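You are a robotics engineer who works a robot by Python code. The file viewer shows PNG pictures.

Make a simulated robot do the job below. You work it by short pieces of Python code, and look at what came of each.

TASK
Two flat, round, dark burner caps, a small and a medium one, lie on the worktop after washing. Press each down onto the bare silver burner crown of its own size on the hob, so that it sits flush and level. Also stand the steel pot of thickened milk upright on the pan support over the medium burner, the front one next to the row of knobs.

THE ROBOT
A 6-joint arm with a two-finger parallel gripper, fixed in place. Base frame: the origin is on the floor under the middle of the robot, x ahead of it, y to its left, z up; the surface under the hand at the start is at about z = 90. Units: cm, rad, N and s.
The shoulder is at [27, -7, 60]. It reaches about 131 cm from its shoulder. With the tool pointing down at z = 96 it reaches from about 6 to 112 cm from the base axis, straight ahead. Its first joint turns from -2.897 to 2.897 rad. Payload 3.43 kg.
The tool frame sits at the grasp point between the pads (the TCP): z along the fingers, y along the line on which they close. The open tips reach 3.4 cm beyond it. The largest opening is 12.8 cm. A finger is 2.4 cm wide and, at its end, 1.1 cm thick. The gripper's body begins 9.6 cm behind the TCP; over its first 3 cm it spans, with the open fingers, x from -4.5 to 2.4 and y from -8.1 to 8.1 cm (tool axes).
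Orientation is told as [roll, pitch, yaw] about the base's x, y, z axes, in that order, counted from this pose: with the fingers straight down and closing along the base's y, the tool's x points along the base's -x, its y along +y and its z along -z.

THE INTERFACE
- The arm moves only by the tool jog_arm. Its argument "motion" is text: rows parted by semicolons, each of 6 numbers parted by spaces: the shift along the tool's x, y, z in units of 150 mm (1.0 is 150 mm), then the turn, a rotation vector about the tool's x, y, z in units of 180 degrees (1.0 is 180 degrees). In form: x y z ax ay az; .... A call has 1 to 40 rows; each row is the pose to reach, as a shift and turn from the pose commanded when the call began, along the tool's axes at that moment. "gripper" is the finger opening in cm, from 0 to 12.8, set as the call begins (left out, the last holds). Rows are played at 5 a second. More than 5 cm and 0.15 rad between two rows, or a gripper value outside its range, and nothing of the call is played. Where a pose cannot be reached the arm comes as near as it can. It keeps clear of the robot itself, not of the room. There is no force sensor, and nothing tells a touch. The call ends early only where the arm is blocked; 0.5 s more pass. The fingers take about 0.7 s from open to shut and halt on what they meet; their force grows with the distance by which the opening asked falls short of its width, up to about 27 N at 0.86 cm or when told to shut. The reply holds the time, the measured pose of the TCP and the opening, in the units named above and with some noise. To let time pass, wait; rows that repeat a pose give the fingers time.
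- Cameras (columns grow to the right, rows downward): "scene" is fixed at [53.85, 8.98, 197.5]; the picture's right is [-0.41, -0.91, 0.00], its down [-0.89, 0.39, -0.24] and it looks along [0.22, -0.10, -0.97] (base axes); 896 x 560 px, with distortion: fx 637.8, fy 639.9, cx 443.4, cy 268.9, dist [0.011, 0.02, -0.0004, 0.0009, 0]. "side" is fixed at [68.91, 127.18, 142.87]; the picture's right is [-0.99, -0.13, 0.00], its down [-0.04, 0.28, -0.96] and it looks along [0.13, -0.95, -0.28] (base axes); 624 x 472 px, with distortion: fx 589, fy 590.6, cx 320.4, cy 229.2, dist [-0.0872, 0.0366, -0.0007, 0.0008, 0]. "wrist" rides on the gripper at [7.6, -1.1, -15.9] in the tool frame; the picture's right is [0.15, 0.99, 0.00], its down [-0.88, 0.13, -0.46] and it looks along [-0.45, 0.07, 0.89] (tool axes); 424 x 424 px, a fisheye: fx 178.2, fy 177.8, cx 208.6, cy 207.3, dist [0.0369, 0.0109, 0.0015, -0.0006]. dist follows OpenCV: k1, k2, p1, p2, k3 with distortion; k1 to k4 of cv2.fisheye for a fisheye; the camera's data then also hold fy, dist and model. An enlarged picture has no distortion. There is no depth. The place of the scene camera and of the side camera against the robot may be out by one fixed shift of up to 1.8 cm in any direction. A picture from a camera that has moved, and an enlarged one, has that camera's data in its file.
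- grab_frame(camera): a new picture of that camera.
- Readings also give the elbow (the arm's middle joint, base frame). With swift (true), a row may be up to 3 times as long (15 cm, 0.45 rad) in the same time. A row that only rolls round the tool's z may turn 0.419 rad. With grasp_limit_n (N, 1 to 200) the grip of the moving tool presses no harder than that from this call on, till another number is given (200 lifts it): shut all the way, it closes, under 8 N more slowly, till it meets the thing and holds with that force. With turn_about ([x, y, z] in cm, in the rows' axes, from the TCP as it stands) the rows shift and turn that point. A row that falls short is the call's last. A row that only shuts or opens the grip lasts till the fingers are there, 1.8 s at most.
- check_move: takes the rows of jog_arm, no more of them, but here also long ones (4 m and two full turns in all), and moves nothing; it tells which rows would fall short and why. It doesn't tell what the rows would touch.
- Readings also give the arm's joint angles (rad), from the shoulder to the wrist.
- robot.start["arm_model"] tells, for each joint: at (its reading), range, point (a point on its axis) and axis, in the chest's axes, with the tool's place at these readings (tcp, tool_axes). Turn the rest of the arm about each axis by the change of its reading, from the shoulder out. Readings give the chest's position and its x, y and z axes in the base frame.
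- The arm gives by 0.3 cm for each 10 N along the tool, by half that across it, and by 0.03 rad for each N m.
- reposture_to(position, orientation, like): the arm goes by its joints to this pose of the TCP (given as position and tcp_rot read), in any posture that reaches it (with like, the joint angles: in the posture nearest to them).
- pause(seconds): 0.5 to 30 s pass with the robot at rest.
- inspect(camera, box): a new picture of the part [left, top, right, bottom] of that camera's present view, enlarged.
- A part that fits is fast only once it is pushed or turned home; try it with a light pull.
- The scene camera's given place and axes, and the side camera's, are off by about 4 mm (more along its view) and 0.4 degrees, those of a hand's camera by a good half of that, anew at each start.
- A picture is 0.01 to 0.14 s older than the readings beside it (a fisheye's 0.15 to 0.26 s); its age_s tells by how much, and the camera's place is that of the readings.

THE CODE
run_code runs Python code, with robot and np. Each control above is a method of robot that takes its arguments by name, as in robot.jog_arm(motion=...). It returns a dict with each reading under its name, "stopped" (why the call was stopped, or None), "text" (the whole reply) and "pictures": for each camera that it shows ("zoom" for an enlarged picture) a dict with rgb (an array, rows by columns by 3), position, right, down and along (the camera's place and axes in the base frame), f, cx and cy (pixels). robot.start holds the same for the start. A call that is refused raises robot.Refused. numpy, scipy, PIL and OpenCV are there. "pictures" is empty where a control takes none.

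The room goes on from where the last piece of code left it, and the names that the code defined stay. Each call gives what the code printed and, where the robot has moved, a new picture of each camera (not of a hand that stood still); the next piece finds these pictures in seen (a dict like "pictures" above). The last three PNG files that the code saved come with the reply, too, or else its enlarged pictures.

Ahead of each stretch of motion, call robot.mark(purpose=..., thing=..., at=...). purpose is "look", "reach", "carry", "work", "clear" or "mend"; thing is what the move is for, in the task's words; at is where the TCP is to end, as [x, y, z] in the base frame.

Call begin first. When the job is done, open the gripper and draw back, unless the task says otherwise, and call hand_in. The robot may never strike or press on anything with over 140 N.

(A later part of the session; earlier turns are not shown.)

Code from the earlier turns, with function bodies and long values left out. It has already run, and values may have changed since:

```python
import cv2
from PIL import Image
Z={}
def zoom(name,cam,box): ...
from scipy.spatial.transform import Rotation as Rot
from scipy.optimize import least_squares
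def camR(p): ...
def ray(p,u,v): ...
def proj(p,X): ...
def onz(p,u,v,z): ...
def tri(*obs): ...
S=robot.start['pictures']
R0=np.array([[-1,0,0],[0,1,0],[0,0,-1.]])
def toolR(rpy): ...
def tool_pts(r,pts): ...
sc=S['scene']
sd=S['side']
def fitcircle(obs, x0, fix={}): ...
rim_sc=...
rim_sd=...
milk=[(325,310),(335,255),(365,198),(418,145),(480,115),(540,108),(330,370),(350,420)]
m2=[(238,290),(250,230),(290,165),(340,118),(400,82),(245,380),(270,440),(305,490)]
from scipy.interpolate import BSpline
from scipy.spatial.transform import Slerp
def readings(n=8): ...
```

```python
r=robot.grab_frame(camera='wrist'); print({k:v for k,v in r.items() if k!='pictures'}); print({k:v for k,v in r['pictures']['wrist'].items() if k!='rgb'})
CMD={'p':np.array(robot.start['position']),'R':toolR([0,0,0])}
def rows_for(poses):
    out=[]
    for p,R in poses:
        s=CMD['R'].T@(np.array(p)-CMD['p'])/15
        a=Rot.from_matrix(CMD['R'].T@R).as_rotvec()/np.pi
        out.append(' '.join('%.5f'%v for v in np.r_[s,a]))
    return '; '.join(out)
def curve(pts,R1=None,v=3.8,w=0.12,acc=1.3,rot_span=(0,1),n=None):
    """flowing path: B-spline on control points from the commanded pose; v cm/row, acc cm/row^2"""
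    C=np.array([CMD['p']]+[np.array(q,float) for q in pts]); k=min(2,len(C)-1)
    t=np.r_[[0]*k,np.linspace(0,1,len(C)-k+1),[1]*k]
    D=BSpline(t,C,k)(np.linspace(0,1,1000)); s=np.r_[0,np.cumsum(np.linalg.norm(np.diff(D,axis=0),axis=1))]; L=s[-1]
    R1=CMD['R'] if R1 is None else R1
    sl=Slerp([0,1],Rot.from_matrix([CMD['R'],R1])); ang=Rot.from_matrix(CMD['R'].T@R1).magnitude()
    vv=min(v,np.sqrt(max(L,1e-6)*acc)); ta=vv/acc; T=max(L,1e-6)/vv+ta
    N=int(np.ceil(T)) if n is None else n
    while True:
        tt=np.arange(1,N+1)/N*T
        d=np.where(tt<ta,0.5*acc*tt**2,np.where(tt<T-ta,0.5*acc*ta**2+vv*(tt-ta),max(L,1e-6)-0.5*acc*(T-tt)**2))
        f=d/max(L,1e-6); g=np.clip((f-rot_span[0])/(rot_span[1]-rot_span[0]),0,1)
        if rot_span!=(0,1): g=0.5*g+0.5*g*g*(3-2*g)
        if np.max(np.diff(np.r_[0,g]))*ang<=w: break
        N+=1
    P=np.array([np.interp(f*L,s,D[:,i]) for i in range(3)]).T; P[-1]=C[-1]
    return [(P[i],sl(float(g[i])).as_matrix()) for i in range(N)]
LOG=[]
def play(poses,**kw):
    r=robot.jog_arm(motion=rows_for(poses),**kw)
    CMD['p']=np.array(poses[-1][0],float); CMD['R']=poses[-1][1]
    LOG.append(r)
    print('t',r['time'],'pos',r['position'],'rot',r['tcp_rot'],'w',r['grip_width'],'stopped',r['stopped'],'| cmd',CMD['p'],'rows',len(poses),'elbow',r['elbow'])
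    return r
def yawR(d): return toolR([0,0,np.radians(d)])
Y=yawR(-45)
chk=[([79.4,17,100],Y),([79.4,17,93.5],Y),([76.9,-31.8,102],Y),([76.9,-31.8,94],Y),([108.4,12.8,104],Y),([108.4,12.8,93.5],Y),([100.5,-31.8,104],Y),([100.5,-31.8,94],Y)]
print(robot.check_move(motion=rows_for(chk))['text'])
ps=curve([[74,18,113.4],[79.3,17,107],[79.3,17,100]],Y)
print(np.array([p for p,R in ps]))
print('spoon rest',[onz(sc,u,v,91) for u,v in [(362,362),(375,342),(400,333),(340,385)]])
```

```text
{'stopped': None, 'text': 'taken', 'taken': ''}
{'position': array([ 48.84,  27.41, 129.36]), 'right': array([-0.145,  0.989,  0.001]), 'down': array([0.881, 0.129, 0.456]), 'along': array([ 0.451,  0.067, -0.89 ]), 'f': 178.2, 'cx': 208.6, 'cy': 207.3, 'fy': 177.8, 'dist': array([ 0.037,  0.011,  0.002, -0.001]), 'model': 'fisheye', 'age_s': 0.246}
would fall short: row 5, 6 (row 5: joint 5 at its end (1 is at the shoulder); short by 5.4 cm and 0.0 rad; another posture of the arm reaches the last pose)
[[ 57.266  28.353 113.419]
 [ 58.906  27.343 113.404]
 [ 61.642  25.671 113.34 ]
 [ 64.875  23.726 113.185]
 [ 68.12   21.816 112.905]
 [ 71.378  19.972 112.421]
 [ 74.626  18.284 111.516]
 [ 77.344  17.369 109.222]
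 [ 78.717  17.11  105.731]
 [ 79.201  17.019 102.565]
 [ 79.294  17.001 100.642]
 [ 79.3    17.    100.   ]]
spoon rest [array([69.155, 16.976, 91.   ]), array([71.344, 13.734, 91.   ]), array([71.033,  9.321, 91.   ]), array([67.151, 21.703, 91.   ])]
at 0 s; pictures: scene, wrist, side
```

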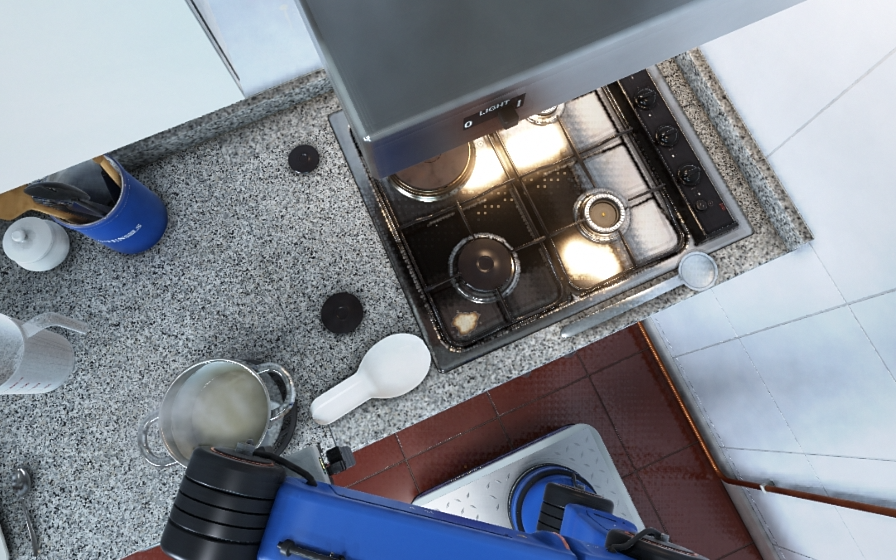

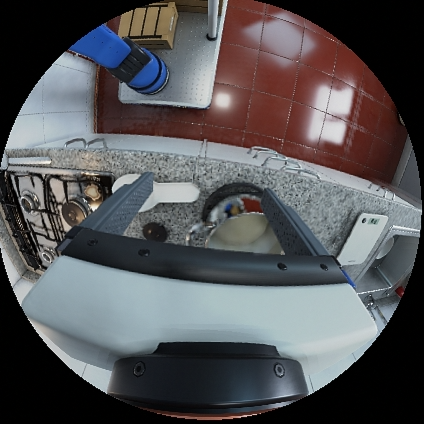

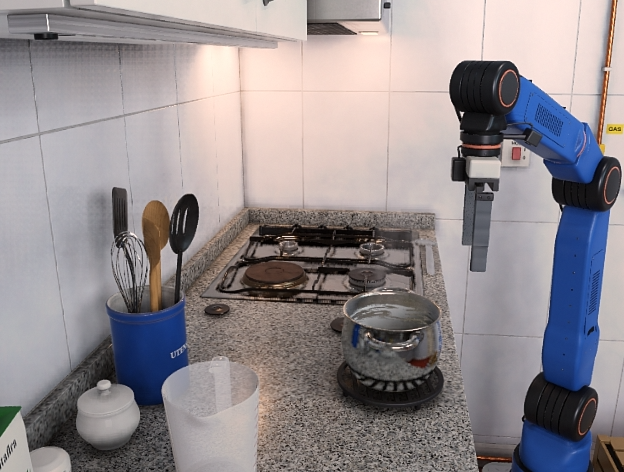

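```python
AM=robot.start['arm_model']; CH=np.array(robot.start['chest position']); CA=np.array(robot.start['chest axes']).T
def fk(q):
    T=np.eye(4); pts=[]
    for i in range(7):
        a=np.array(AM['axis'][i]); c=np.array(AM['point'][i])
        pts.append(CH+CA@((T@np.r_[c,1])[:3]))
        if np.linalg.norm(a)<.5: continue
        R=Rot.from_rotvec(a/np.linalg.norm(a)*(q[i]-AM['at'][i])).as_matrix()
        M=np.eye(4); M[:3,:3]=R; M[:3,3]=c-R@c; T=T@M
    return CH+CA@((T@np.r_[AM['tcp'],1])[:3]), CA@T[:3,:3]@np.array(AM['tool_axes']).T, np.array(pts)
J=[0,1,3,4,5,6]
def ik(p,R,q0=None):
    q0=np.array(AM['at']) if q0 is None else np.array(q0)
    def f(x):
        q=q0.copy(); q[J]=x; P,Q,_=fk(q)
        return np.r_[P-p,30*Rot.from_matrix(Q@R.T).as_rotvec()]
    s=least_squares(f,q0[J]); q=q0.copy(); q[J]=s.x
    return q,np.linalg.norm(s.fun)
def edge_clear(pts):
    a,b=pts[1],pts[3]; t=np.linspace(0,1,100)[:,None]; L=a+(b-a)*t
    return np.min(np.hypot(np.maximum(57.7-L[:,0],0),np.maximum(L[:,2]-90,0)))
for p in [[79.4,17,93.5],[108.4,12.8,93.5],[108.4,12.8,95],[108.4,12.8,96.5],[108.4,12.8,98],[105,12,99],[103,8,101],[100.5,-31.8,94.5],[100.5,-31.8,98],[100.5,-31.8,100],[100.5,-31.8,102],[62.3,38.2,110],[68.9,-31.8,106]]:
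    q,e=ik(np.array(p),Y); _,_,pts=fk(q); print(p,q,round(e,2),'elbow',pts[3],'clear',round(edge_clear(pts),1))
for z in (93.5,95,96,97,98): print(z,robot.check_move(motion=rows_for([([79.4,17,100],Y),([100,14,98],Y),([108.4,12.8,z],Y)]))['text'])
zoom('sd_arm','side',[480,150,624,470])
```

```text
[79.4, 17, 93.5] [-0.429  0.075  0.     1.55   0.     1.517  1.215] 0.0 elbow [ 34.912  -3.362 116.764] clear 26.3
[108.4, 12.8, 93.5] [-0.239  0.626  0.     0.729  0.     1.787  1.024] 0.0 elbow [ 63.056   1.772 103.782] clear 4.7
[108.4, 12.8, 95] [-0.239  0.643  0.     0.666  0.     1.833  1.024] 0.0 elbow [ 63.767   1.945 103.15 ] clear 3.9
[108.4, 12.8, 96.5] [-0.239  0.664  0.     0.593  0.     1.884  1.024] 0.0 elbow [ 64.671   2.165 102.314] clear 3.0
[108.4, 12.8, 98] [-0.239  0.694  0.     0.503  0.     1.944  1.024] 0.0 elbow [ 65.88    2.459 101.137] clear 1.7
[105, 12, 99] [-0.239  0.578  0.     0.694  0.     1.869  1.024] 0.0 elbow [ 60.997   1.283 105.495] clear 6.6
[103, 8, 101] [-0.195  0.517  0.     0.756  0.     1.868  0.98 ] 0.0 elbow [ 58.548  -0.773 107.546] clear 9.0
[100.5, -31.8, 94.5] [0.325 0.467 0.    0.979 0.    1.695 0.46 ] 0.0 elbow [ 55.181 -16.53  109.096] clear 11.7
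[100.5, -31.8, 98] [0.325 0.49  0.    0.867 0.    1.784 0.46 ] 0.0 elbow [ 56.241 -16.888 108.399] clear 10.8
[100.5, -31.8, 100] [0.325 0.509 0.    0.793 0.    1.84  0.46 ] 0.0 elbow [ 57.087 -17.173 107.816] clear 10.0
[100.5, -31.8, 102] [0.325 0.533 0.    0.707 0.    1.902 0.46 ] 0.0 elbow [ 58.177 -17.54  107.03 ] clear 9.0
[62.3, 38.2, 110] [-0.907  0.137  0.     1.127  0.     1.877  1.692] 0.0 elbow [ 34.499   2.655 116.111] clear 26.5
[68.9, -31.8, 106] [ 0.534 -0.048  0.     1.427  0.     1.763  0.252] 0.0 elbow [ 28.424  -7.891 117.411] clear 30.0
93.5 every row is in reach
95 every row is in reach
96 every row is in reach
97 every row is in reach
98 every row is in reach
sd_arm {'position': array([ 68.91, 127.18, 142.87]), 'right': array([-0.991, -0.132,  0.   ]), 'down': array([-0.037,  0.28 , -0.959]), 'along': array([ 0.127, -0.951, -0.282]), 'f': 843.7, 'cx': 144.0, 'cy': 115.3, 'age_s': 0.103, 'rgb': (471, 624, 3)}
at 0 s; pictures: scene, wrist, side, 031_zoom.png
```

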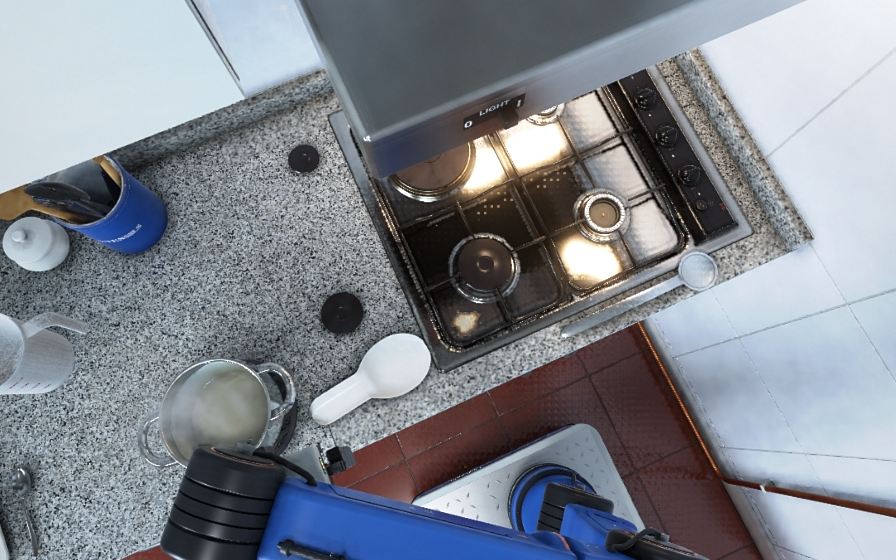

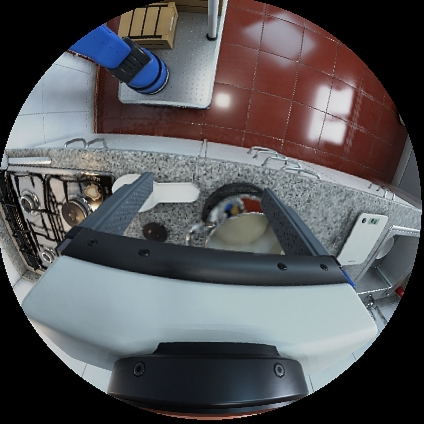

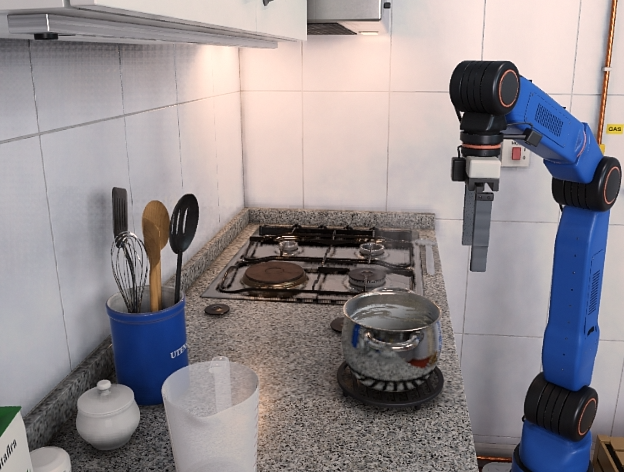

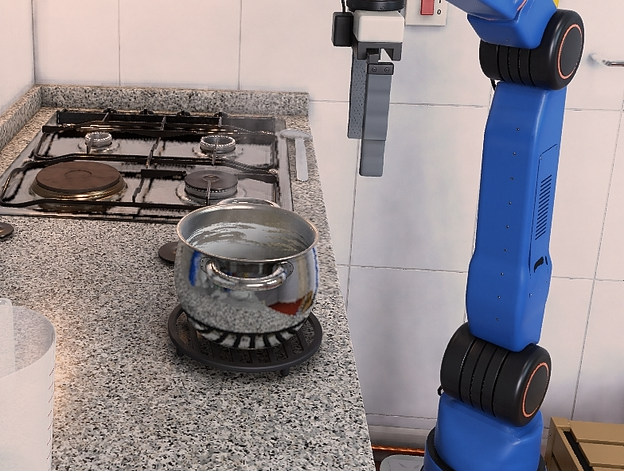

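```python
robot.mark(purpose='reach',thing='medium burner cap',at=[79.3,17,93.6])
ps=curve([[74,18,113.4],[79.3,17,107],[79.3,17,98.5]],Y,rot_span=(0,0.85))
r=play(ps,gripper=9.2)
W1=r['pictures']['wrist']; R1_=r
print(proj(W1,[79.3,17,90.8]))
```

```text
t 3.7 pos [78.97, 17.0, 98.87] rot [0.0, -0.005, -0.784] w 9.17 stopped None | cmd [79.3 17.  98.5] rows 13 elbow [34.81, -3.31, 116.95]
Traceback (most recent call last):
  File "code12", line 4, in <module>
    W1=r['pictures']['wrist']; R1_=r
       ~~~~~~~~~~~~~^^^^^^^^^
KeyError: 'wrist'
at 4 s; pictures: scene, wrist, side
```

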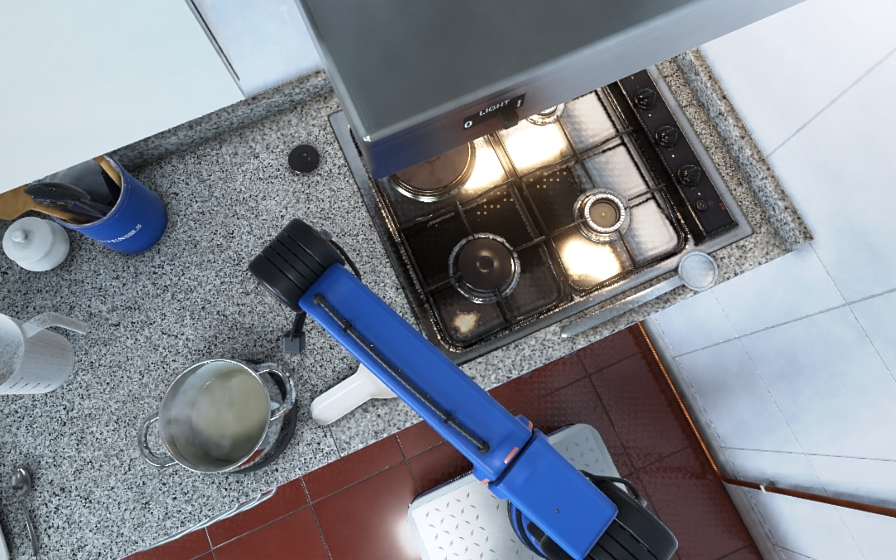

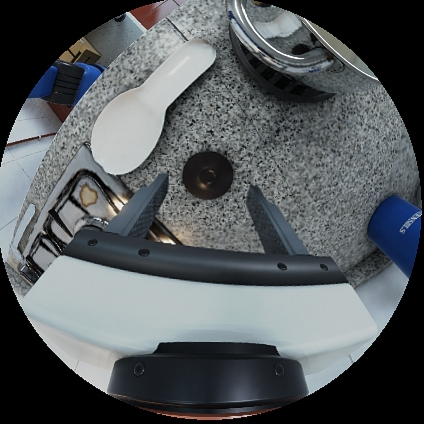

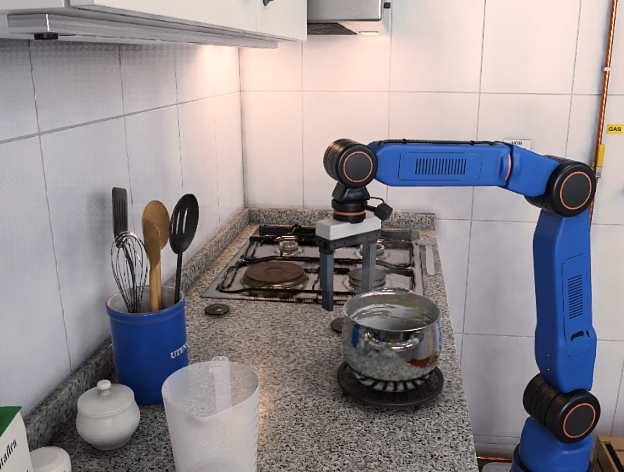

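```python
H1=r; W1=seen['wrist']; print({k:v for k,v in W1.items() if k!='rgb'}); print(r['text'])
print(fk(r['joint angles'])[0], Rot.from_matrix(fk(r['joint angles'])[1]@R0.T).as_euler('xyz'))
zoom('w1','wrist',[148,120,268,240])
zoom('sd1','side',[305,270,395,340])
zoom('sc_pot2','scene',[125,345,315,485])
```

```text
{'position': array([ 72.75,  21.65, 114.71]), 'right': array([0.593, 0.805, 0.002]), 'down': array([ 0.714, -0.527,  0.461]), 'along': array([ 0.372, -0.272, -0.888]), 'f': 178.2, 'cx': 208.6, 'cy': 207.3, 'fy': 177.8, 'dist': array([ 0.037,  0.011,  0.002, -0.001]), 'model': 'fisheye', 'age_s': 0.246}
time: 3.7
position: [78.97, 17.0, 98.87]
tcp_rot: [0.0, -0.005, -0.784]
grip_width: 9.17
joint angles: [-0.436, 0.073, 0.0, 1.438, -0.003, 1.627, 1.218]
elbow: [34.81, -3.31, 116.95]
joints allow a turn about the tool's z of: [1.745, -4.189]
chest position: [27.03, -0.01, 59.86]
chest axes: [[1.0, 0.0, -0.0015], [0.0, 1.0, 0.0001], [0.0015, -0.0001, 1.0]]
[78.778 17.043 99.065] [ 0.002 -0.004 -0.782]
w1 {'position': array([ 72.75,  21.65, 114.71]), 'right': array([0.593, 0.805, 0.002]), 'down': array([ 0.714, -0.527,  0.461]), 'along': array([ 0.372, -0.272, -0.888]), 'f': 563.9, 'cx': 214.1, 'cy': 312.3, 'age_s': 0.246, 'rgb': (424, 424, 3)}
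sd1 {'position': array([ 68.91, 127.18, 142.87]), 'right': array([-0.991, -0.132,  0.   ]), 'down': array([-0.037,  0.28 , -0.959]), 'along': array([ 0.127, -0.951, -0.282]), 'f': 3945.8, 'cx': 112.7, 'cy': -272.6, 'age_s': 0.103, 'rgb': (471, 624, 3)}
sc_pot2 {'position': array([ 53.85,   8.98, 197.5 ]), 'right': array([-0.406, -0.914,  0.   ]), 'down': array([-0.886,  0.394, -0.242]), 'along': array([ 0.222, -0.099, -0.97 ]), 'f': 2576.3, 'cx': 1348.2, 'cy': -305.9, 'age_s': 0.104, 'rgb': (563, 896, 3)}
at 4 s; pictures: 035_zoom.png, 036_zoom.png, 037_zoom.png
```

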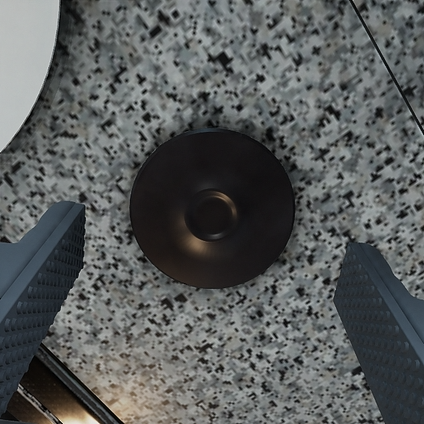

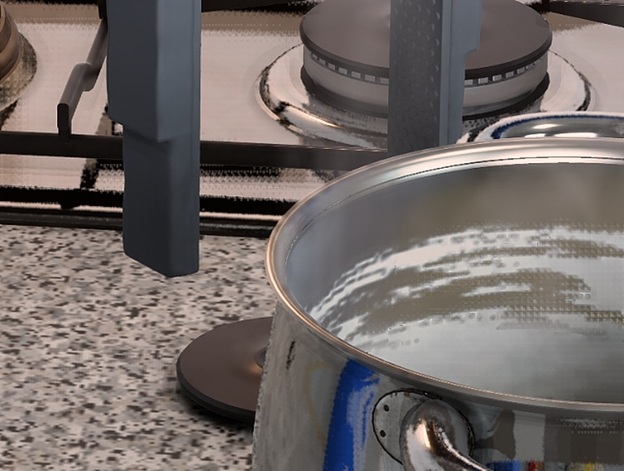

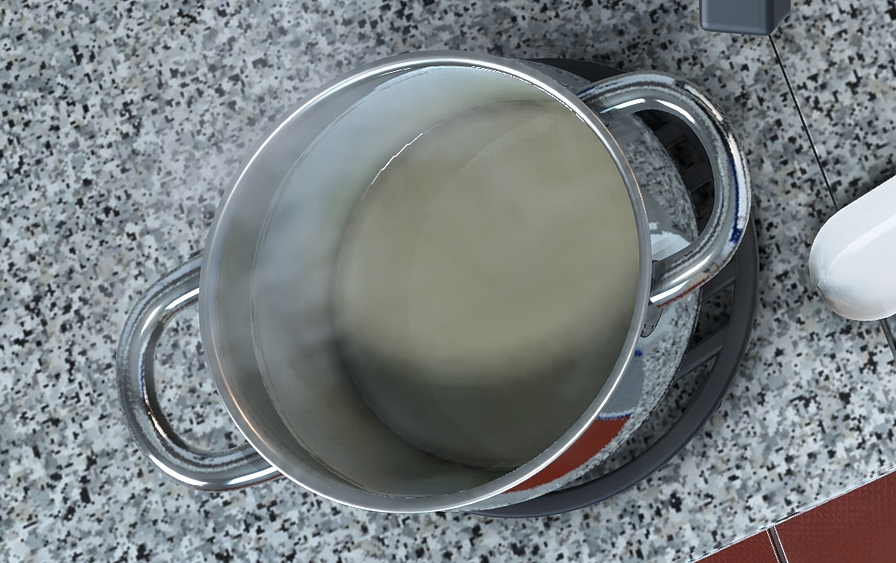

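```python
def show(p,pts=(),name='o.png',scale=2,circles=(),gain=1.0,gamma=1.0):
    im=np.clip(255*(p['rgb']/255.*gain)**gamma,0,255).astype(np.uint8)
    im=cv2.resize(im,None,fx=scale,fy=scale,interpolation=cv2.INTER_CUBIC)
    for c in circles:
        th=np.linspace(0,2*np.pi,90); X=np.c_[c[0]+c[3]*np.cos(th),c[1]+c[3]*np.sin(th),np.full(90,c[2])]
        for u,v in proj(p,X): cv2.circle(im,(int(round((u+.5)*scale-.5)),int(round((v+.5)*scale-.5))),1,(0,255,0),-1)
    for u,v in pts: cv2.drawMarker(im,(int(round((u+.5)*scale-.5)),int(round((v+.5)*scale-.5))),(255,0,0),cv2.MARKER_CROSS,9,1)
    Image.fromarray(im).save(name)
hw=4.59
tips=lambda hw:[[1.2,-hw,3.4],[-1.2,-hw,3.4],[1.2,hw,3.4],[-1.2,hw,3.4],[1.2,-hw-1.1,3.4],[1.2,hw+1.1,3.4],[-1.2,hw+1.1,3.4]]
X=tool_pts(H1,tips(hw))
print(proj(Z['w1'],X)); print(proj(Z['sd1'],X))
from scipy.ndimage import map_coordinates,gaussian_filter
def dark_edge(p,c,r0,r1,n=72):
    g=gaussian_filter(p['rgb'].astype(float).mean(2),0.7); out=[]
    for t in np.linspace(0,2*np.pi,n,endpoint=False):
        rr=np.arange(r0,r1,0.25); v=map_coordinates(g,[c[1]+rr*np.sin(t),c[0]+rr*np.cos(t)],order=1)
        d=np.gradient(np.log(v+10)); i=np.argmax(d); out.append((c[0]+rr[i]*np.cos(t),c[1]+rr[i]*np.sin(t)))
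    return np.array(out)
def robust_circle(p,E,x0,fix,it=4):
    E=np.array(E)
    for _ in range(it):
        c,e=fitcircle([(p,E)],x0,fix)
        d=np.array([np.linalg.norm(onz(p,u,v,c[2])[:2]-c[:2])-c[3] for u,v in E]); k=np.abs(d)<max(1.5*np.std(d),0.01); E=E[k]
    return c,e,len(E)
E=dark_edge(Z['sc_mcap'],(466,284),160,180); print('scene',robust_circle(Z['sc_mcap'],E,[78,17,90.1,3.6],{2:90.1}))
E1=dark_edge(Z['w1'],(212,208),74,87)
for z in (90,90.5,91): print('wrist',robust_circle(Z['w1'],E1,[79,17,z,3.6],{2:z}))
show(Z['w1'],list(proj(Z['w1'],X))+list(E1),'a.png',gamma=0.7)
show(Z['sd1'],proj(Z['sd1'],X),'b.png',gamma=0.7)
```

```text
[[ 87.18  209.556]
 [ 84.153 271.933]
 [341.607 245.856]
 [325.883 304.544]
 [ 55.58  205.048]
 [371.023 250.052]
 [353.882 308.321]]
[[403.137 175.522]
 [351.976 151.284]
 [168.519 249.974]
 [118.662 223.477]
 [429.865 167.04 ]
 [138.941 259.36 ]
 [ 89.27  232.572]]
scene (array([78.332, 17.019, 90.1  ,  3.606]), np.float64(0.006592282538514986), 43)
wrist (array([78.987, 16.998, 90.   ,  3.726]), np.float64(0.009110390860091603), 44)
wrist (array([78.861, 17.092, 90.5  ,  3.65 ]), np.float64(0.008926044626581704), 44)
wrist (array([78.735, 17.186, 91.   ,  3.575]), np.float64(0.008741698393070835), 44)
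at 4 s; pictures: a.png, b.png
```

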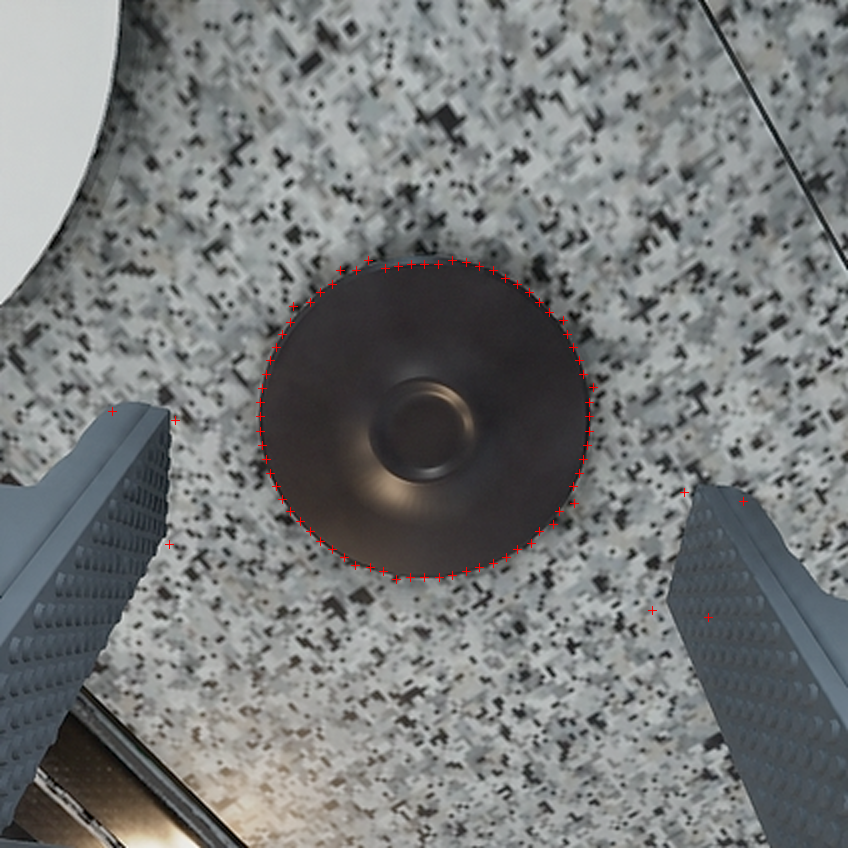

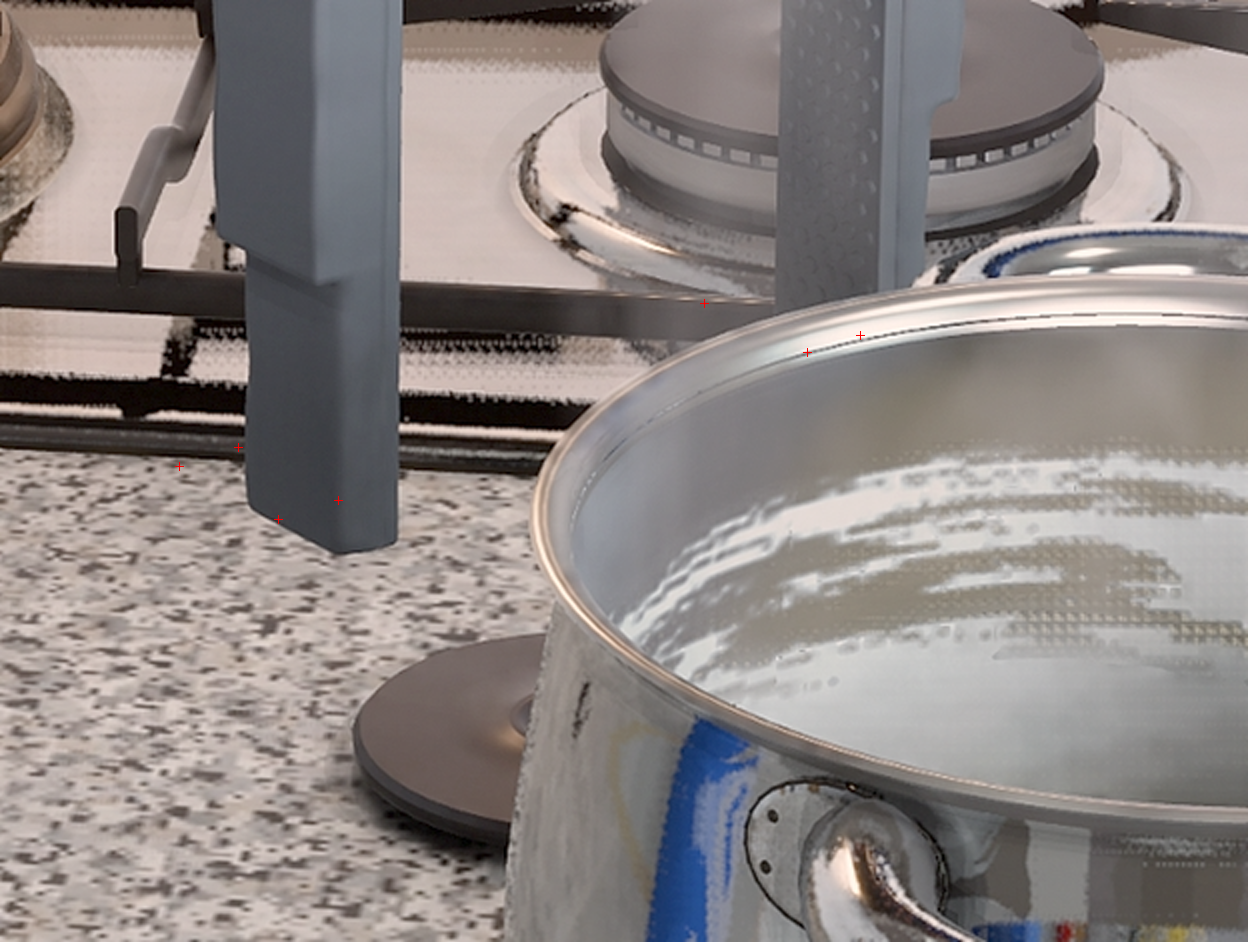

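```python
def shifted(p,du,dv):
    q=dict(p); q['cx']=p['cx']+du; q['cy']=p['cy']+dv; return q
def wcal(p): return shifted(p,2.8*p['f']/563.9,-4.9*p['f']/563.9)
for z in (90.6,90.8,91): print(robust_circle(wcal(Z['w1']),E1,[79,17,z,3.6],{2:z}))
s1=shifted(Z['sd1'],31,19.7)
top=[(179,362),(190,343),(225,324),(268,318),(195,389),(225,402),(252,408)]
print('top',fitcircle([(s1,top)],[79,16.9,90.8,3.5],{1:16.9}))
bot=[(195,398),(225,411),(252,419)]
print('bot',fitcircle([(s1,bot)],[78.9,16.9,90.5,3.6],{0:78.9,1:16.9,3:3.6}))
# worktop height from granite: match the wrist view to the earlier scene zoom, relative to the cap
zoom('sd1b','side',[322,312,358,339])
```

```text
(array([78.943, 16.877, 90.6  ,  3.655]), np.float64(0.009508532986689763), 40)
(array([78.891, 16.917, 90.8  ,  3.625]), np.float64(0.009429656727985989), 40)
(array([78.84 , 16.956, 91.   ,  3.595]), np.float64(0.00935078046928329), 40)
top (array([79.121, 16.9  , 90.645,  3.349]), np.float64(0.018729527014536014))
bot (array([78.9 , 16.9 , 90.41,  3.6 ]), np.float64(0.019165097508027286))
sd1b {'position': array([ 68.91, 127.18, 142.87]), 'right': array([-0.991, -0.132,  0.   ]), 'down': array([-0.037,  0.28 , -0.959]), 'along': array([ 0.127, -0.951, -0.282]), 'f': 8776.8, 'cx': 19.0, 'cy': -1199.7, 'age_s': 0.103, 'rgb': (471, 624, 3)}
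at 4 s; pictures: 038_zoom.png
```

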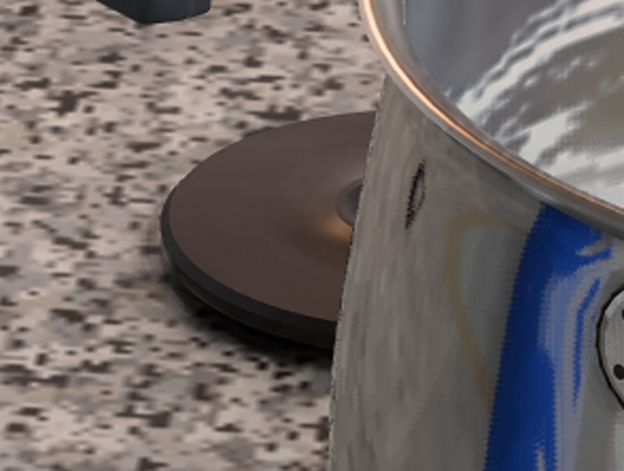

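```python
def sync(r):
    CMD['p']=np.array(r['position'],float); CMD['R']=toolR(r['tcp_rot'])
sync(H1)
robot.mark(purpose='reach',thing='medium burner cap',at=[78.9,16.92,93.55])
r=play(curve([[78.9,16.92,93.55]],Y,acc=0.8))
G0=r
r=play([(CMD['p'],CMD['R'])],gripper=0)
G1=r
zoom('w2','wrist',[140,130,280,270])
zoom('sd2','side',[310,295,366,340])
```

```text
t 5.2 pos [78.98, 16.81, 93.95] rot [-0.011, 0.005, -0.795] w 9.17 stopped None | cmd [78.9  16.92 93.55] rows 6 elbow [34.8, -3.48, 116.71]
t 6.8 pos [78.94, 16.67, 93.8] rot [-0.002, -0.002, -0.791] w 0.0 stopped None | cmd [78.9  16.92 93.55] rows 1 elbow [34.44, -3.7, 116.55]
w2 {'position': array([ 72.61,  21.44, 109.8 ]), 'right': array([ 0.6  ,  0.8  , -0.004]), 'down': array([ 0.714, -0.532,  0.455]), 'along': array([ 0.362, -0.276, -0.89 ]), 'f': 484.8, 'cx': 207.1, 'cy': 236.0, 'age_s': 0.257, 'rgb': (424, 424, 3)}
sd2 {'position': array([ 68.91, 127.18, 142.87]), 'right': array([-0.991, -0.132,  0.   ]), 'down': array([-0.037,  0.28 , -0.959]), 'along': array([ 0.127, -0.951, -0.282]), 'f': 6138.8, 'cx': 128.0, 'cy': -685.1, 'age_s': 0.114, 'rgb': (471, 624, 3)}
at 7 s; pictures: scene, wrist, side, 041_zoom.png, 042_zoom.png
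```

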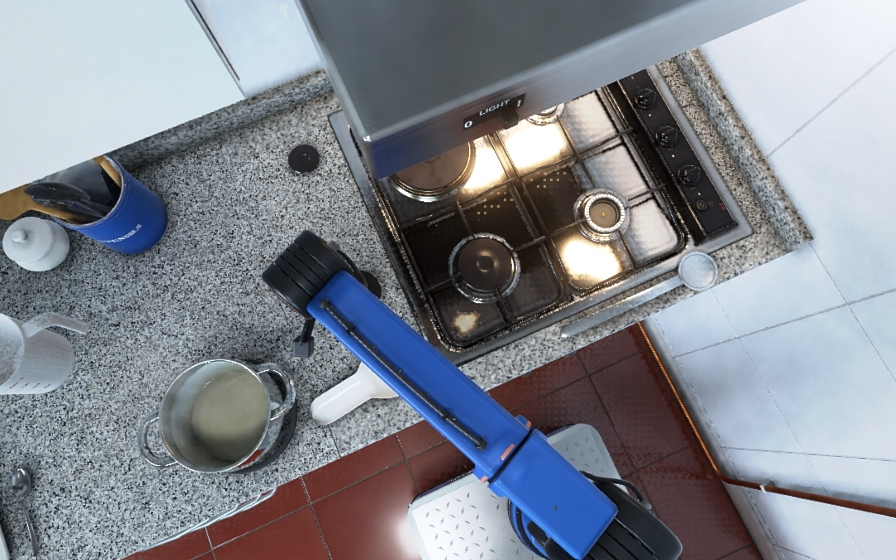

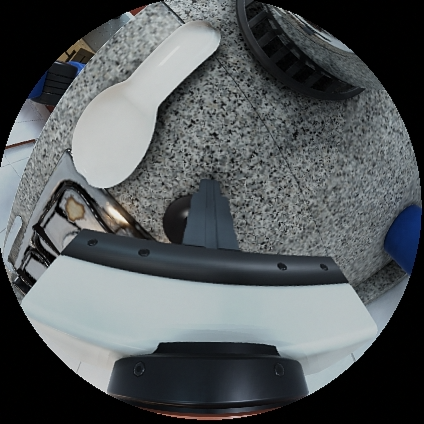

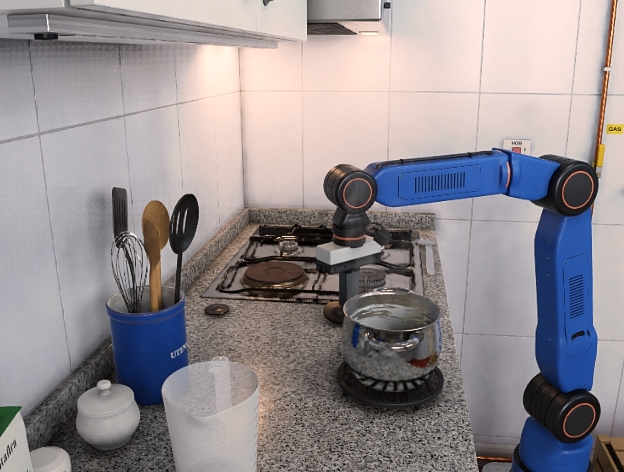

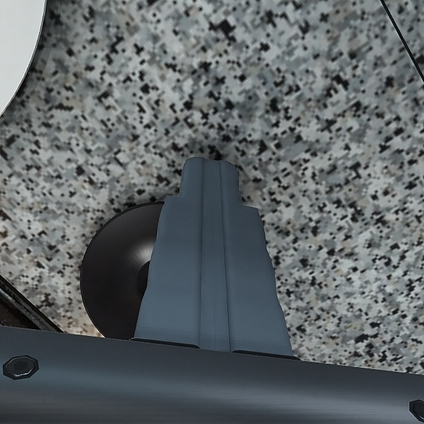

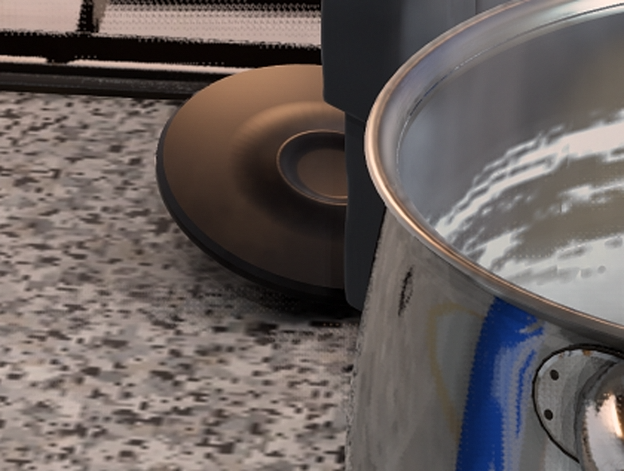

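```python
for r in (robot.start,H1,G0,G1):
    P,Q,pts=fk(r['joint angles']); print(r['time'],r['position'],r['tcp_rot'],'| fk',P,Rot.from_matrix(Q@R0.T).as_euler('xyz'),r['joint angles'],r['elbow'],pts[3],r['chest position'])
print(G0['text']);print(G1['text'])
W2=seen['wrist']
def ortho(p,z,c,half=8,res=0.04):
    xs=np.arange(-half,half,res); X,Yy=np.meshgrid(c[0]+xs,c[1]+xs)
    uv=proj(p,np.c_[X.ravel(),Yy.ravel(),np.full(X.size,z)]).astype(np.float32)
    return cv2.remap(p['rgb'],uv[:,0].reshape(X.shape),uv[:,1].reshape(X.shape),cv2.INTER_CUBIC)
zoom('w2b','wrist',[148,100,288,240])
sift=cv2.SIFT_create(contrastThreshold=0.02)
def match(p,q,z=90,tol=1.5):
    g=[cv2.resize(cv2.cvtColor(a['rgb'],cv2.COLOR_RGB2GRAY),None,fx=2,fy=2,interpolation=cv2.INTER_CUBIC) for a in (p,q)]
    k1,d1=sift.detectAndCompute(g[0],None);k2,d2=sift.detectAndCompute(g[1],None)
    m=[a for a,b in cv2.BFMatcher().knnMatch(d1,d2,k=2) if a.distance<0.8*b.distance]
    A=np.array([k1[a.queryIdx].pt for a in m]);B=np.array([k2[a.trainIdx].pt for a in m]); A=(A+.5)/2-.5;B=(B+.5)/2-.5
    H,inl=cv2.findHomography(A,B,cv2.RANSAC,tol); inl=inl.ravel()>0
    return A[inl],B[inl]
A,B=match(Z['w1'],Z['w2b']); print(len(A))
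def pnp(p,q,A,B,z):
    X=np.array([onz(p,u,v,z) for u,v in A])
    def f(x):
        q2=dict(q); q2['position']=q['position']+x[:3]; M=Rot.from_rotvec(x[3:]).as_matrix()
        for k in('right','down','along'): q2[k]=M@q[k]
        return (proj(q2,X)-B).ravel()
    s=least_squares(f,np.zeros(6),loss='soft_l1'); return s.x,np.sqrt(np.mean(s.fun**2))
for z in (89.5,90,90.5): print(z,pnp(Z['w1'],Z['w2b'],A,B,z))
A2,B2=match(Z['sc_mcap'],Z['w1']); print(len(A2))
for z in (89.5,): print(z,pnp(Z['sc_mcap'],Z['w1'],A2,B2,z))
```

```text
0.0 [56.72, 28.69, 113.42] [0.0, -0.001, -0.002] | fk [ 56.378  28.585 113.746] [ 0.002 -0.004 -0.001] [-0.881, -0.042, 0.0, 1.251, -0.002, 1.929, 0.881] [28.32, -5.43, 117.25] [ 28.268  -5.401 117.399] [27.02, -0.01, 59.86]
3.7 [78.97, 17.0, 98.87] [0.0, -0.005, -0.784] | fk [78.778 17.043 99.065] [ 0.002 -0.004 -0.782] [-0.436, 0.073, 0.0, 1.438, -0.003, 1.627, 1.218] [34.81, -3.31, 116.95] [ 34.787  -3.357 116.781] [27.03, -0.01, 59.86]
5.2 [78.98, 16.81, 93.95] [-0.011, 0.005, -0.795] | fk [78.753 16.926 94.126] [-0.012  0.004 -0.796] [-0.433, 0.07, 0.0, 1.543, 0.0, 1.541, 1.229] [34.8, -3.48, 116.71] [ 34.643  -3.452 116.807] [27.01, 0.0, 59.87]
6.8 [78.94, 16.67, 93.8] [-0.002, -0.002, -0.791] | fk [78.759 16.845 94.068] [-0.003 -0.002 -0.79 ] [-0.433, 0.065, 0.0, 1.55, -0.003, 1.529, 1.223] [34.44, -3.7, 116.55] [ 34.385  -3.571 116.848] [27.02, -0.02, 59.87]
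time: 5.2
position: [78.98, 16.81, 93.95]
tcp_rot: [-0.011, 0.005, -0.795]
grip_width: 9.17
joint angles: [-0.433, 0.07, 0.0, 1.543, 0.0, 1.541, 1.229]
elbow: [34.8, -3.48, 116.71]
joints allow a turn about the tool's z of: [1.745, -4.189]
chest position: [27.01, 0.0, 59.87]
chest axes: [[1.0, 0.0001, -0.0011], [-0.0001, 1.0, 0.0], [0.0011, 0.0, 1.0]]
time: 6.8
position: [78.94, 16.67, 93.8]
tcp_rot: [-0.002, -0.002, -0.791]
grip_width: 0.0
joint angles: [-0.433, 0.065, 0.0, 1.55, -0.003, 1.529, 1.223]
elbow: [34.44, -3.7, 116.55]
joints allow a turn about the tool's z of: [1.745, -4.189]
chest position: [27.02, -0.02, 59.87]
chest axes: [[1.0, 0.0, -0.0012], [0.0, 1.0, 0.0004], [0.0012, -0.0004, 1.0]]
w2b {'position': array([ 72.61,  21.44, 109.8 ]), 'right': array([ 0.6  ,  0.8  , -0.004]), 'down': array([ 0.714, -0.532,  0.455]), 'along': array([ 0.362, -0.276, -0.89 ]), 'f': 455.1, 'cx': 180.4, 'cy': 331.7, 'age_s': 0.257, 'rgb': (424, 424, 3)}
2357
89.5 (array([ 0.069,  0.046,  0.008, -0.002, -0.001, -0.001]), np.float64(0.11060471440653745))
90 (array([ 0.071,  0.049,  0.105, -0.002, -0.001, -0.001]), np.float64(0.11060471440540144))
90.5 (array([ 0.072,  0.052,  0.202, -0.002, -0.001, -0.001]), np.float64(0.11060471440552724))
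2016
89.5 (array([-0.443, -0.03 , -0.817, -0.004, -0.   , -0.   ]), np.float64(0.1706305610322682))
at 7 s; pictures: 044_zoom.png
```

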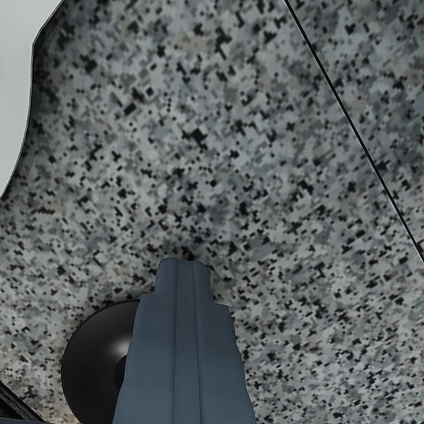

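```python
def moved(q,x):
    q2=dict(q); q2['position']=q['position']+np.array(x[:3]); M=Rot.from_rotvec(x[3:]).as_matrix()
    for k in('right','down','along'): q2[k]=M@q[k]
    return q2
def gray(a): return cv2.cvtColor(a,cv2.COLOR_RGB2GRAY).astype(np.float32)
def patch_shift(p,q,c,z=89.5,half=2.0,search=2.0,res=0.04,blur=(2,2)):
    a=gaussian_filter(gray(ortho(p,z,c,half+search,res)),blur); b=gaussian_filter(gray(ortho(q,z,c,half,res)),(1,1))
    m=cv2.matchTemplate(a,b,cv2.TM_CCOEFF_NORMED); j,i=np.unravel_index(np.argmax(m),m.shape)
    if 0<i<m.shape[1]-1 and 0<j<m.shape[0]-1:
        di=0.5*(m[j,i-1]-m[j,i+1])/(m[j,i-1]-2*m[j,i]+m[j,i+1]); dj=0.5*(m[j-1,i]-m[j+1,i])/(m[j-1,i]-2*m[j,i]+m[j+1,i])
    else: di=dj=0
    return np.array([(i+di)*res-search,(j+dj)*res-search]),m[j,i]
def boxaround(p,c,hw,hh):
    u,v=proj(p,c)[0]; return [int(u-hw),int(v-hh),int(u+hw),int(v+hh)]
def zq(cam,box): return robot.inspect(camera=cam,box=box)['pictures']['zoom']
PAIRS=[]
for c in [(87,22),(86,30),(95,18),(98,30),(101,12),(84,48),(72,58),(63,60),(90,12),(80,62)]:
    try:
        a=zq('scene',boxaround(sc,[*c,89.5],45,32)); b=zq('side',boxaround(sd,[*c,89.5],32,24))
    except Exception as e: print(c,e); continue
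    d,m=patch_shift(a,b,c,blur=(3,1.2)); print(c,d,m)
    if m>0.5: PAIRS.append((np.r_[np.array(c)+d,89.5],b,proj(b,[*c,89.5])[0]))
```

```text
(87, 22) [2.   1.84] 0.16347192
(86, 30) [ 0.358 -0.089] 0.9096506
(95, 18) [ 0.48  -0.245] 0.51290715
(98, 30) [ 0.414 -0.149] 0.92561054
(101, 12) [ 0.54  -0.333] 0.90854615
(84, 48) [0.271 0.001] 0.8734717
(72, 58) 480 is not a number from 0 to 472
(63, 60) 495 is not a number from 0 to 472
(90, 12) [ 0.478 -0.294] 0.6717828
(80, 62) 494 is not a number from 0 to 472
at 7 s; pictures: 059_zoom.png, 060_zoom.png, 061_zoom.png
```

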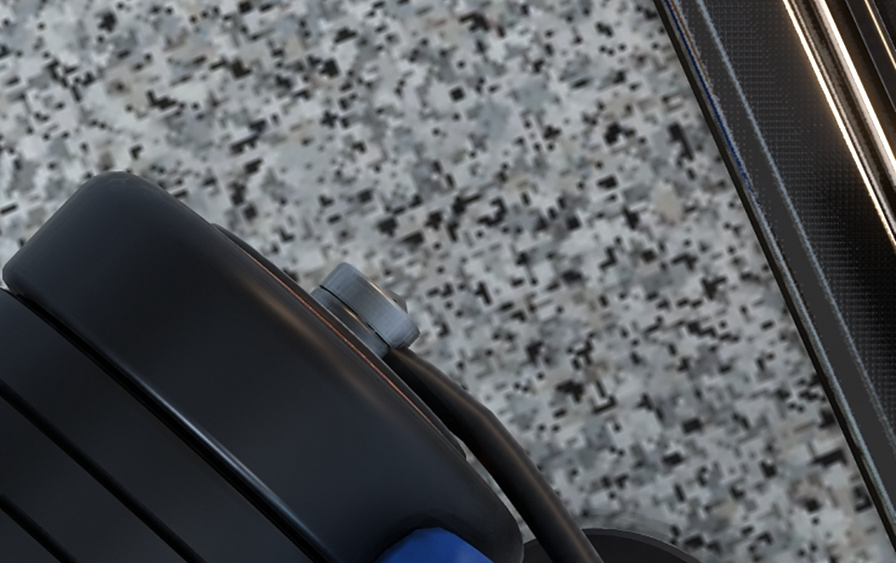

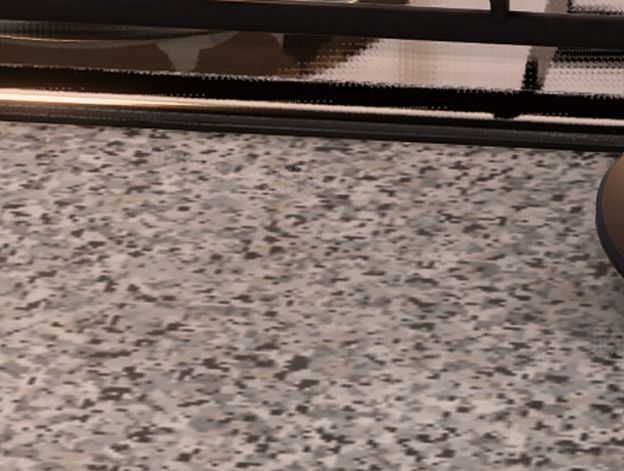

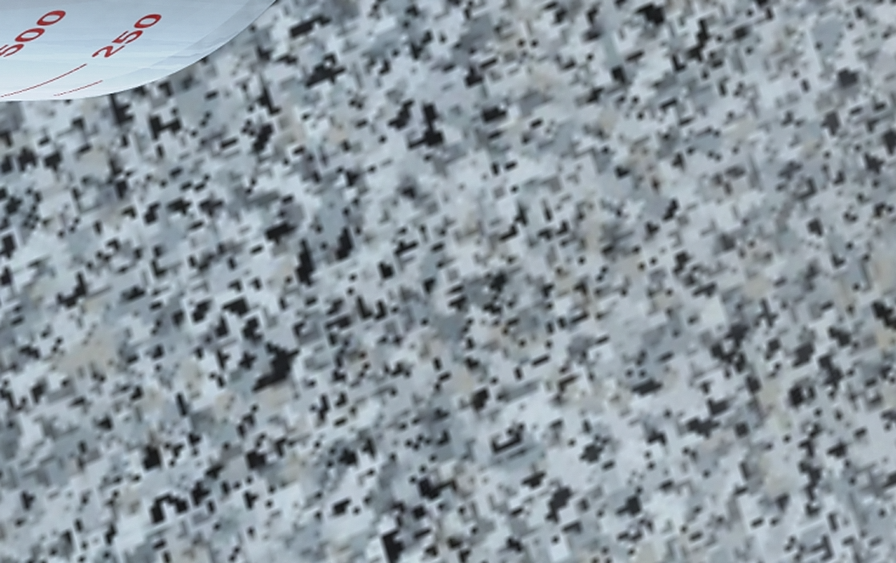

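```python
for c in [(84.5,17),(85,21),(83,23),(85,13)]:
    for nm in ('sd1','sd2'):
        d,m=patch_shift(Z['sc_mcap'],Z[nm],c,half=1.2,search=1,blur=(3,1.2)); print(nm,c,d,m)
        if m>0.7: PAIRS.append((np.r_[np.array(c)+d,89.5],Z[nm],proj(Z[nm],[*c,89.5])[0]))
def f(x): return np.r_[np.concatenate([(proj(moved(p,x),X)[0]-uv)/p['f']*120/0.03 for X,p,uv in PAIRS]),x[:3]/0.6,x[3:]/0.01]
s=least_squares(f,np.zeros(6)); xs_side=s.x; print(xs_side,np.round(s.fun*0.03,3))
xw1,_=pnp(Z['sc_mcap'],Z['w1'],A2,B2,89.5); w1S=moved(Z['w1'],xw1); s1S=moved(Z['sd1'],xs_side)
print('tip +y, inner +x corner',tri((w1S,349,243),(s1S,198,271)))
print('tip +y, outer +x corner',tri((w1S,374,246),(s1S,168,277)))
print('cap',robust_circle(w1S,E1,[79,17,90.1,3.6],{2:90.1}))
print('cap top',fitcircle([(s1S,top)],[78.3,17.0,90.3,3.5],{0:78.33,1:17.02}),fitcircle([(s1S,bot)],[78.3,17.0,90,3.6],{0:78.33,1:17.02,3:3.6}))
A3,B3=match(Z['sc_mcap'],Z['w2b']); xw2,e=pnp(Z['sc_mcap'],Z['w2b'],A3,B3,89.5); print(len(A3),xw2,e); w2S=moved(Z['w2b'],xw2); s2S=moved(Z['sd2'],xs_side)
print('cam S',w1S['position'],w2S['position'])
print('closed tip outer +y, -x corner etc', [ (z,onz(s2S,349,305,z)) for z in (89.5,89.8,90.1)], [ (z,onz(w2S,209,263,z),onz(w2S,160,258,z)) for z in (89.5,89.8,90.1)])
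zoom('sc_spoon','scene',[295,260,445,430])
Image.fromarray(np.hstack([cv2.resize(S['scene']['rgb'][300:440,290:450],None,fx=3,fy=3),cv2.resize(seen['scene']['rgb'][300:440,290:450],None,fx=3,fy=3)])).save('a.png')
show(Z['sd2'],[],'b.png',gamma=0.55)
show(Z['w2'],[],'c.png',gamma=0.6)
```

```text
sd1 (84.5, 17) [-0.88  1.  ] 0.13791667
sd2 (84.5, 17) [-1.   -0.32] 0.17834067
sd1 (85, 21) [ 0.378 -0.139] 0.8569218
sd2 (85, 21) [ 1. -1.] 0.59718674
sd1 (83, 23) [ 0.368 -0.121] 0.5654829
sd2 (83, 23) [ 0.379 -0.152] 0.54231805
sd1 (85, 13) [-0.721  0.006] 0.096362576
sd2 (85, 13) [ 0.08 -1.  ] 0.0
[-0.303  0.215 -0.136 -0.002 -0.004  0.004] [-0.001  0.009 -0.013 -0.003  0.007  0.003 -0.001 -0.004 -0.001 -0.005 -0.007 -0.013  0.015  0.013 -0.015  0.011 -0.007 -0.006 -0.013  0.012]
tip +y, inner +x corner (array([80.828, 21.253, 94.996]), [0.01, 0.01])
tip +y, outer +x corner (array([81.553, 21.904, 95.005]), [0.08, 0.08])
cap (array([78.321, 17.038, 90.1  ,  3.591]), np.float64(0.008483705910543062), 43)
cap top (array([78.33 , 17.02 , 90.19 ,  3.495]), np.float64(0.03946601942310366)) (array([78.33 , 17.02 , 89.961,  3.6  ]), np.float64(0.01736420910949221))
1729 [-0.363 -0.01  -0.649 -0.005 -0.001 -0.002] 0.1600602767148667
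cam S [ 72.307  21.62  113.893] [ 72.247  21.43  109.151]
closed tip outer +y, -x corner etc [(89.5, array([79.666, 15.776, 89.5  ])), (89.8, array([79.604, 16.405, 89.8  ])), (90.1, array([79.541, 17.034, 90.1  ]))] [(89.5, array([78.255, 18.349, 89.5  ]), array([76.748, 16.725, 89.5  ])), (89.8, array([78.163, 18.396, 89.8  ]), array([76.679, 16.796, 89.8  ])), (90.1, array([78.071, 18.443, 90.1  ]), array([76.61 , 16.868, 90.1  ]))]
sc_spoon {'position': array([ 53.85,   8.98, 197.5 ]), 'right': array([-0.406, -0.914,  0.   ]), 'down': array([-0.886,  0.394, -0.242]), 'along': array([ 0.222, -0.099, -0.97 ]), 'f': 2121.6, 'cx': 692.1, 'cy': 29.3, 'age_s': 0.114, 'rgb': (563, 896, 3)}
at 7 s; pictures: a.png, b.png, c.png
```

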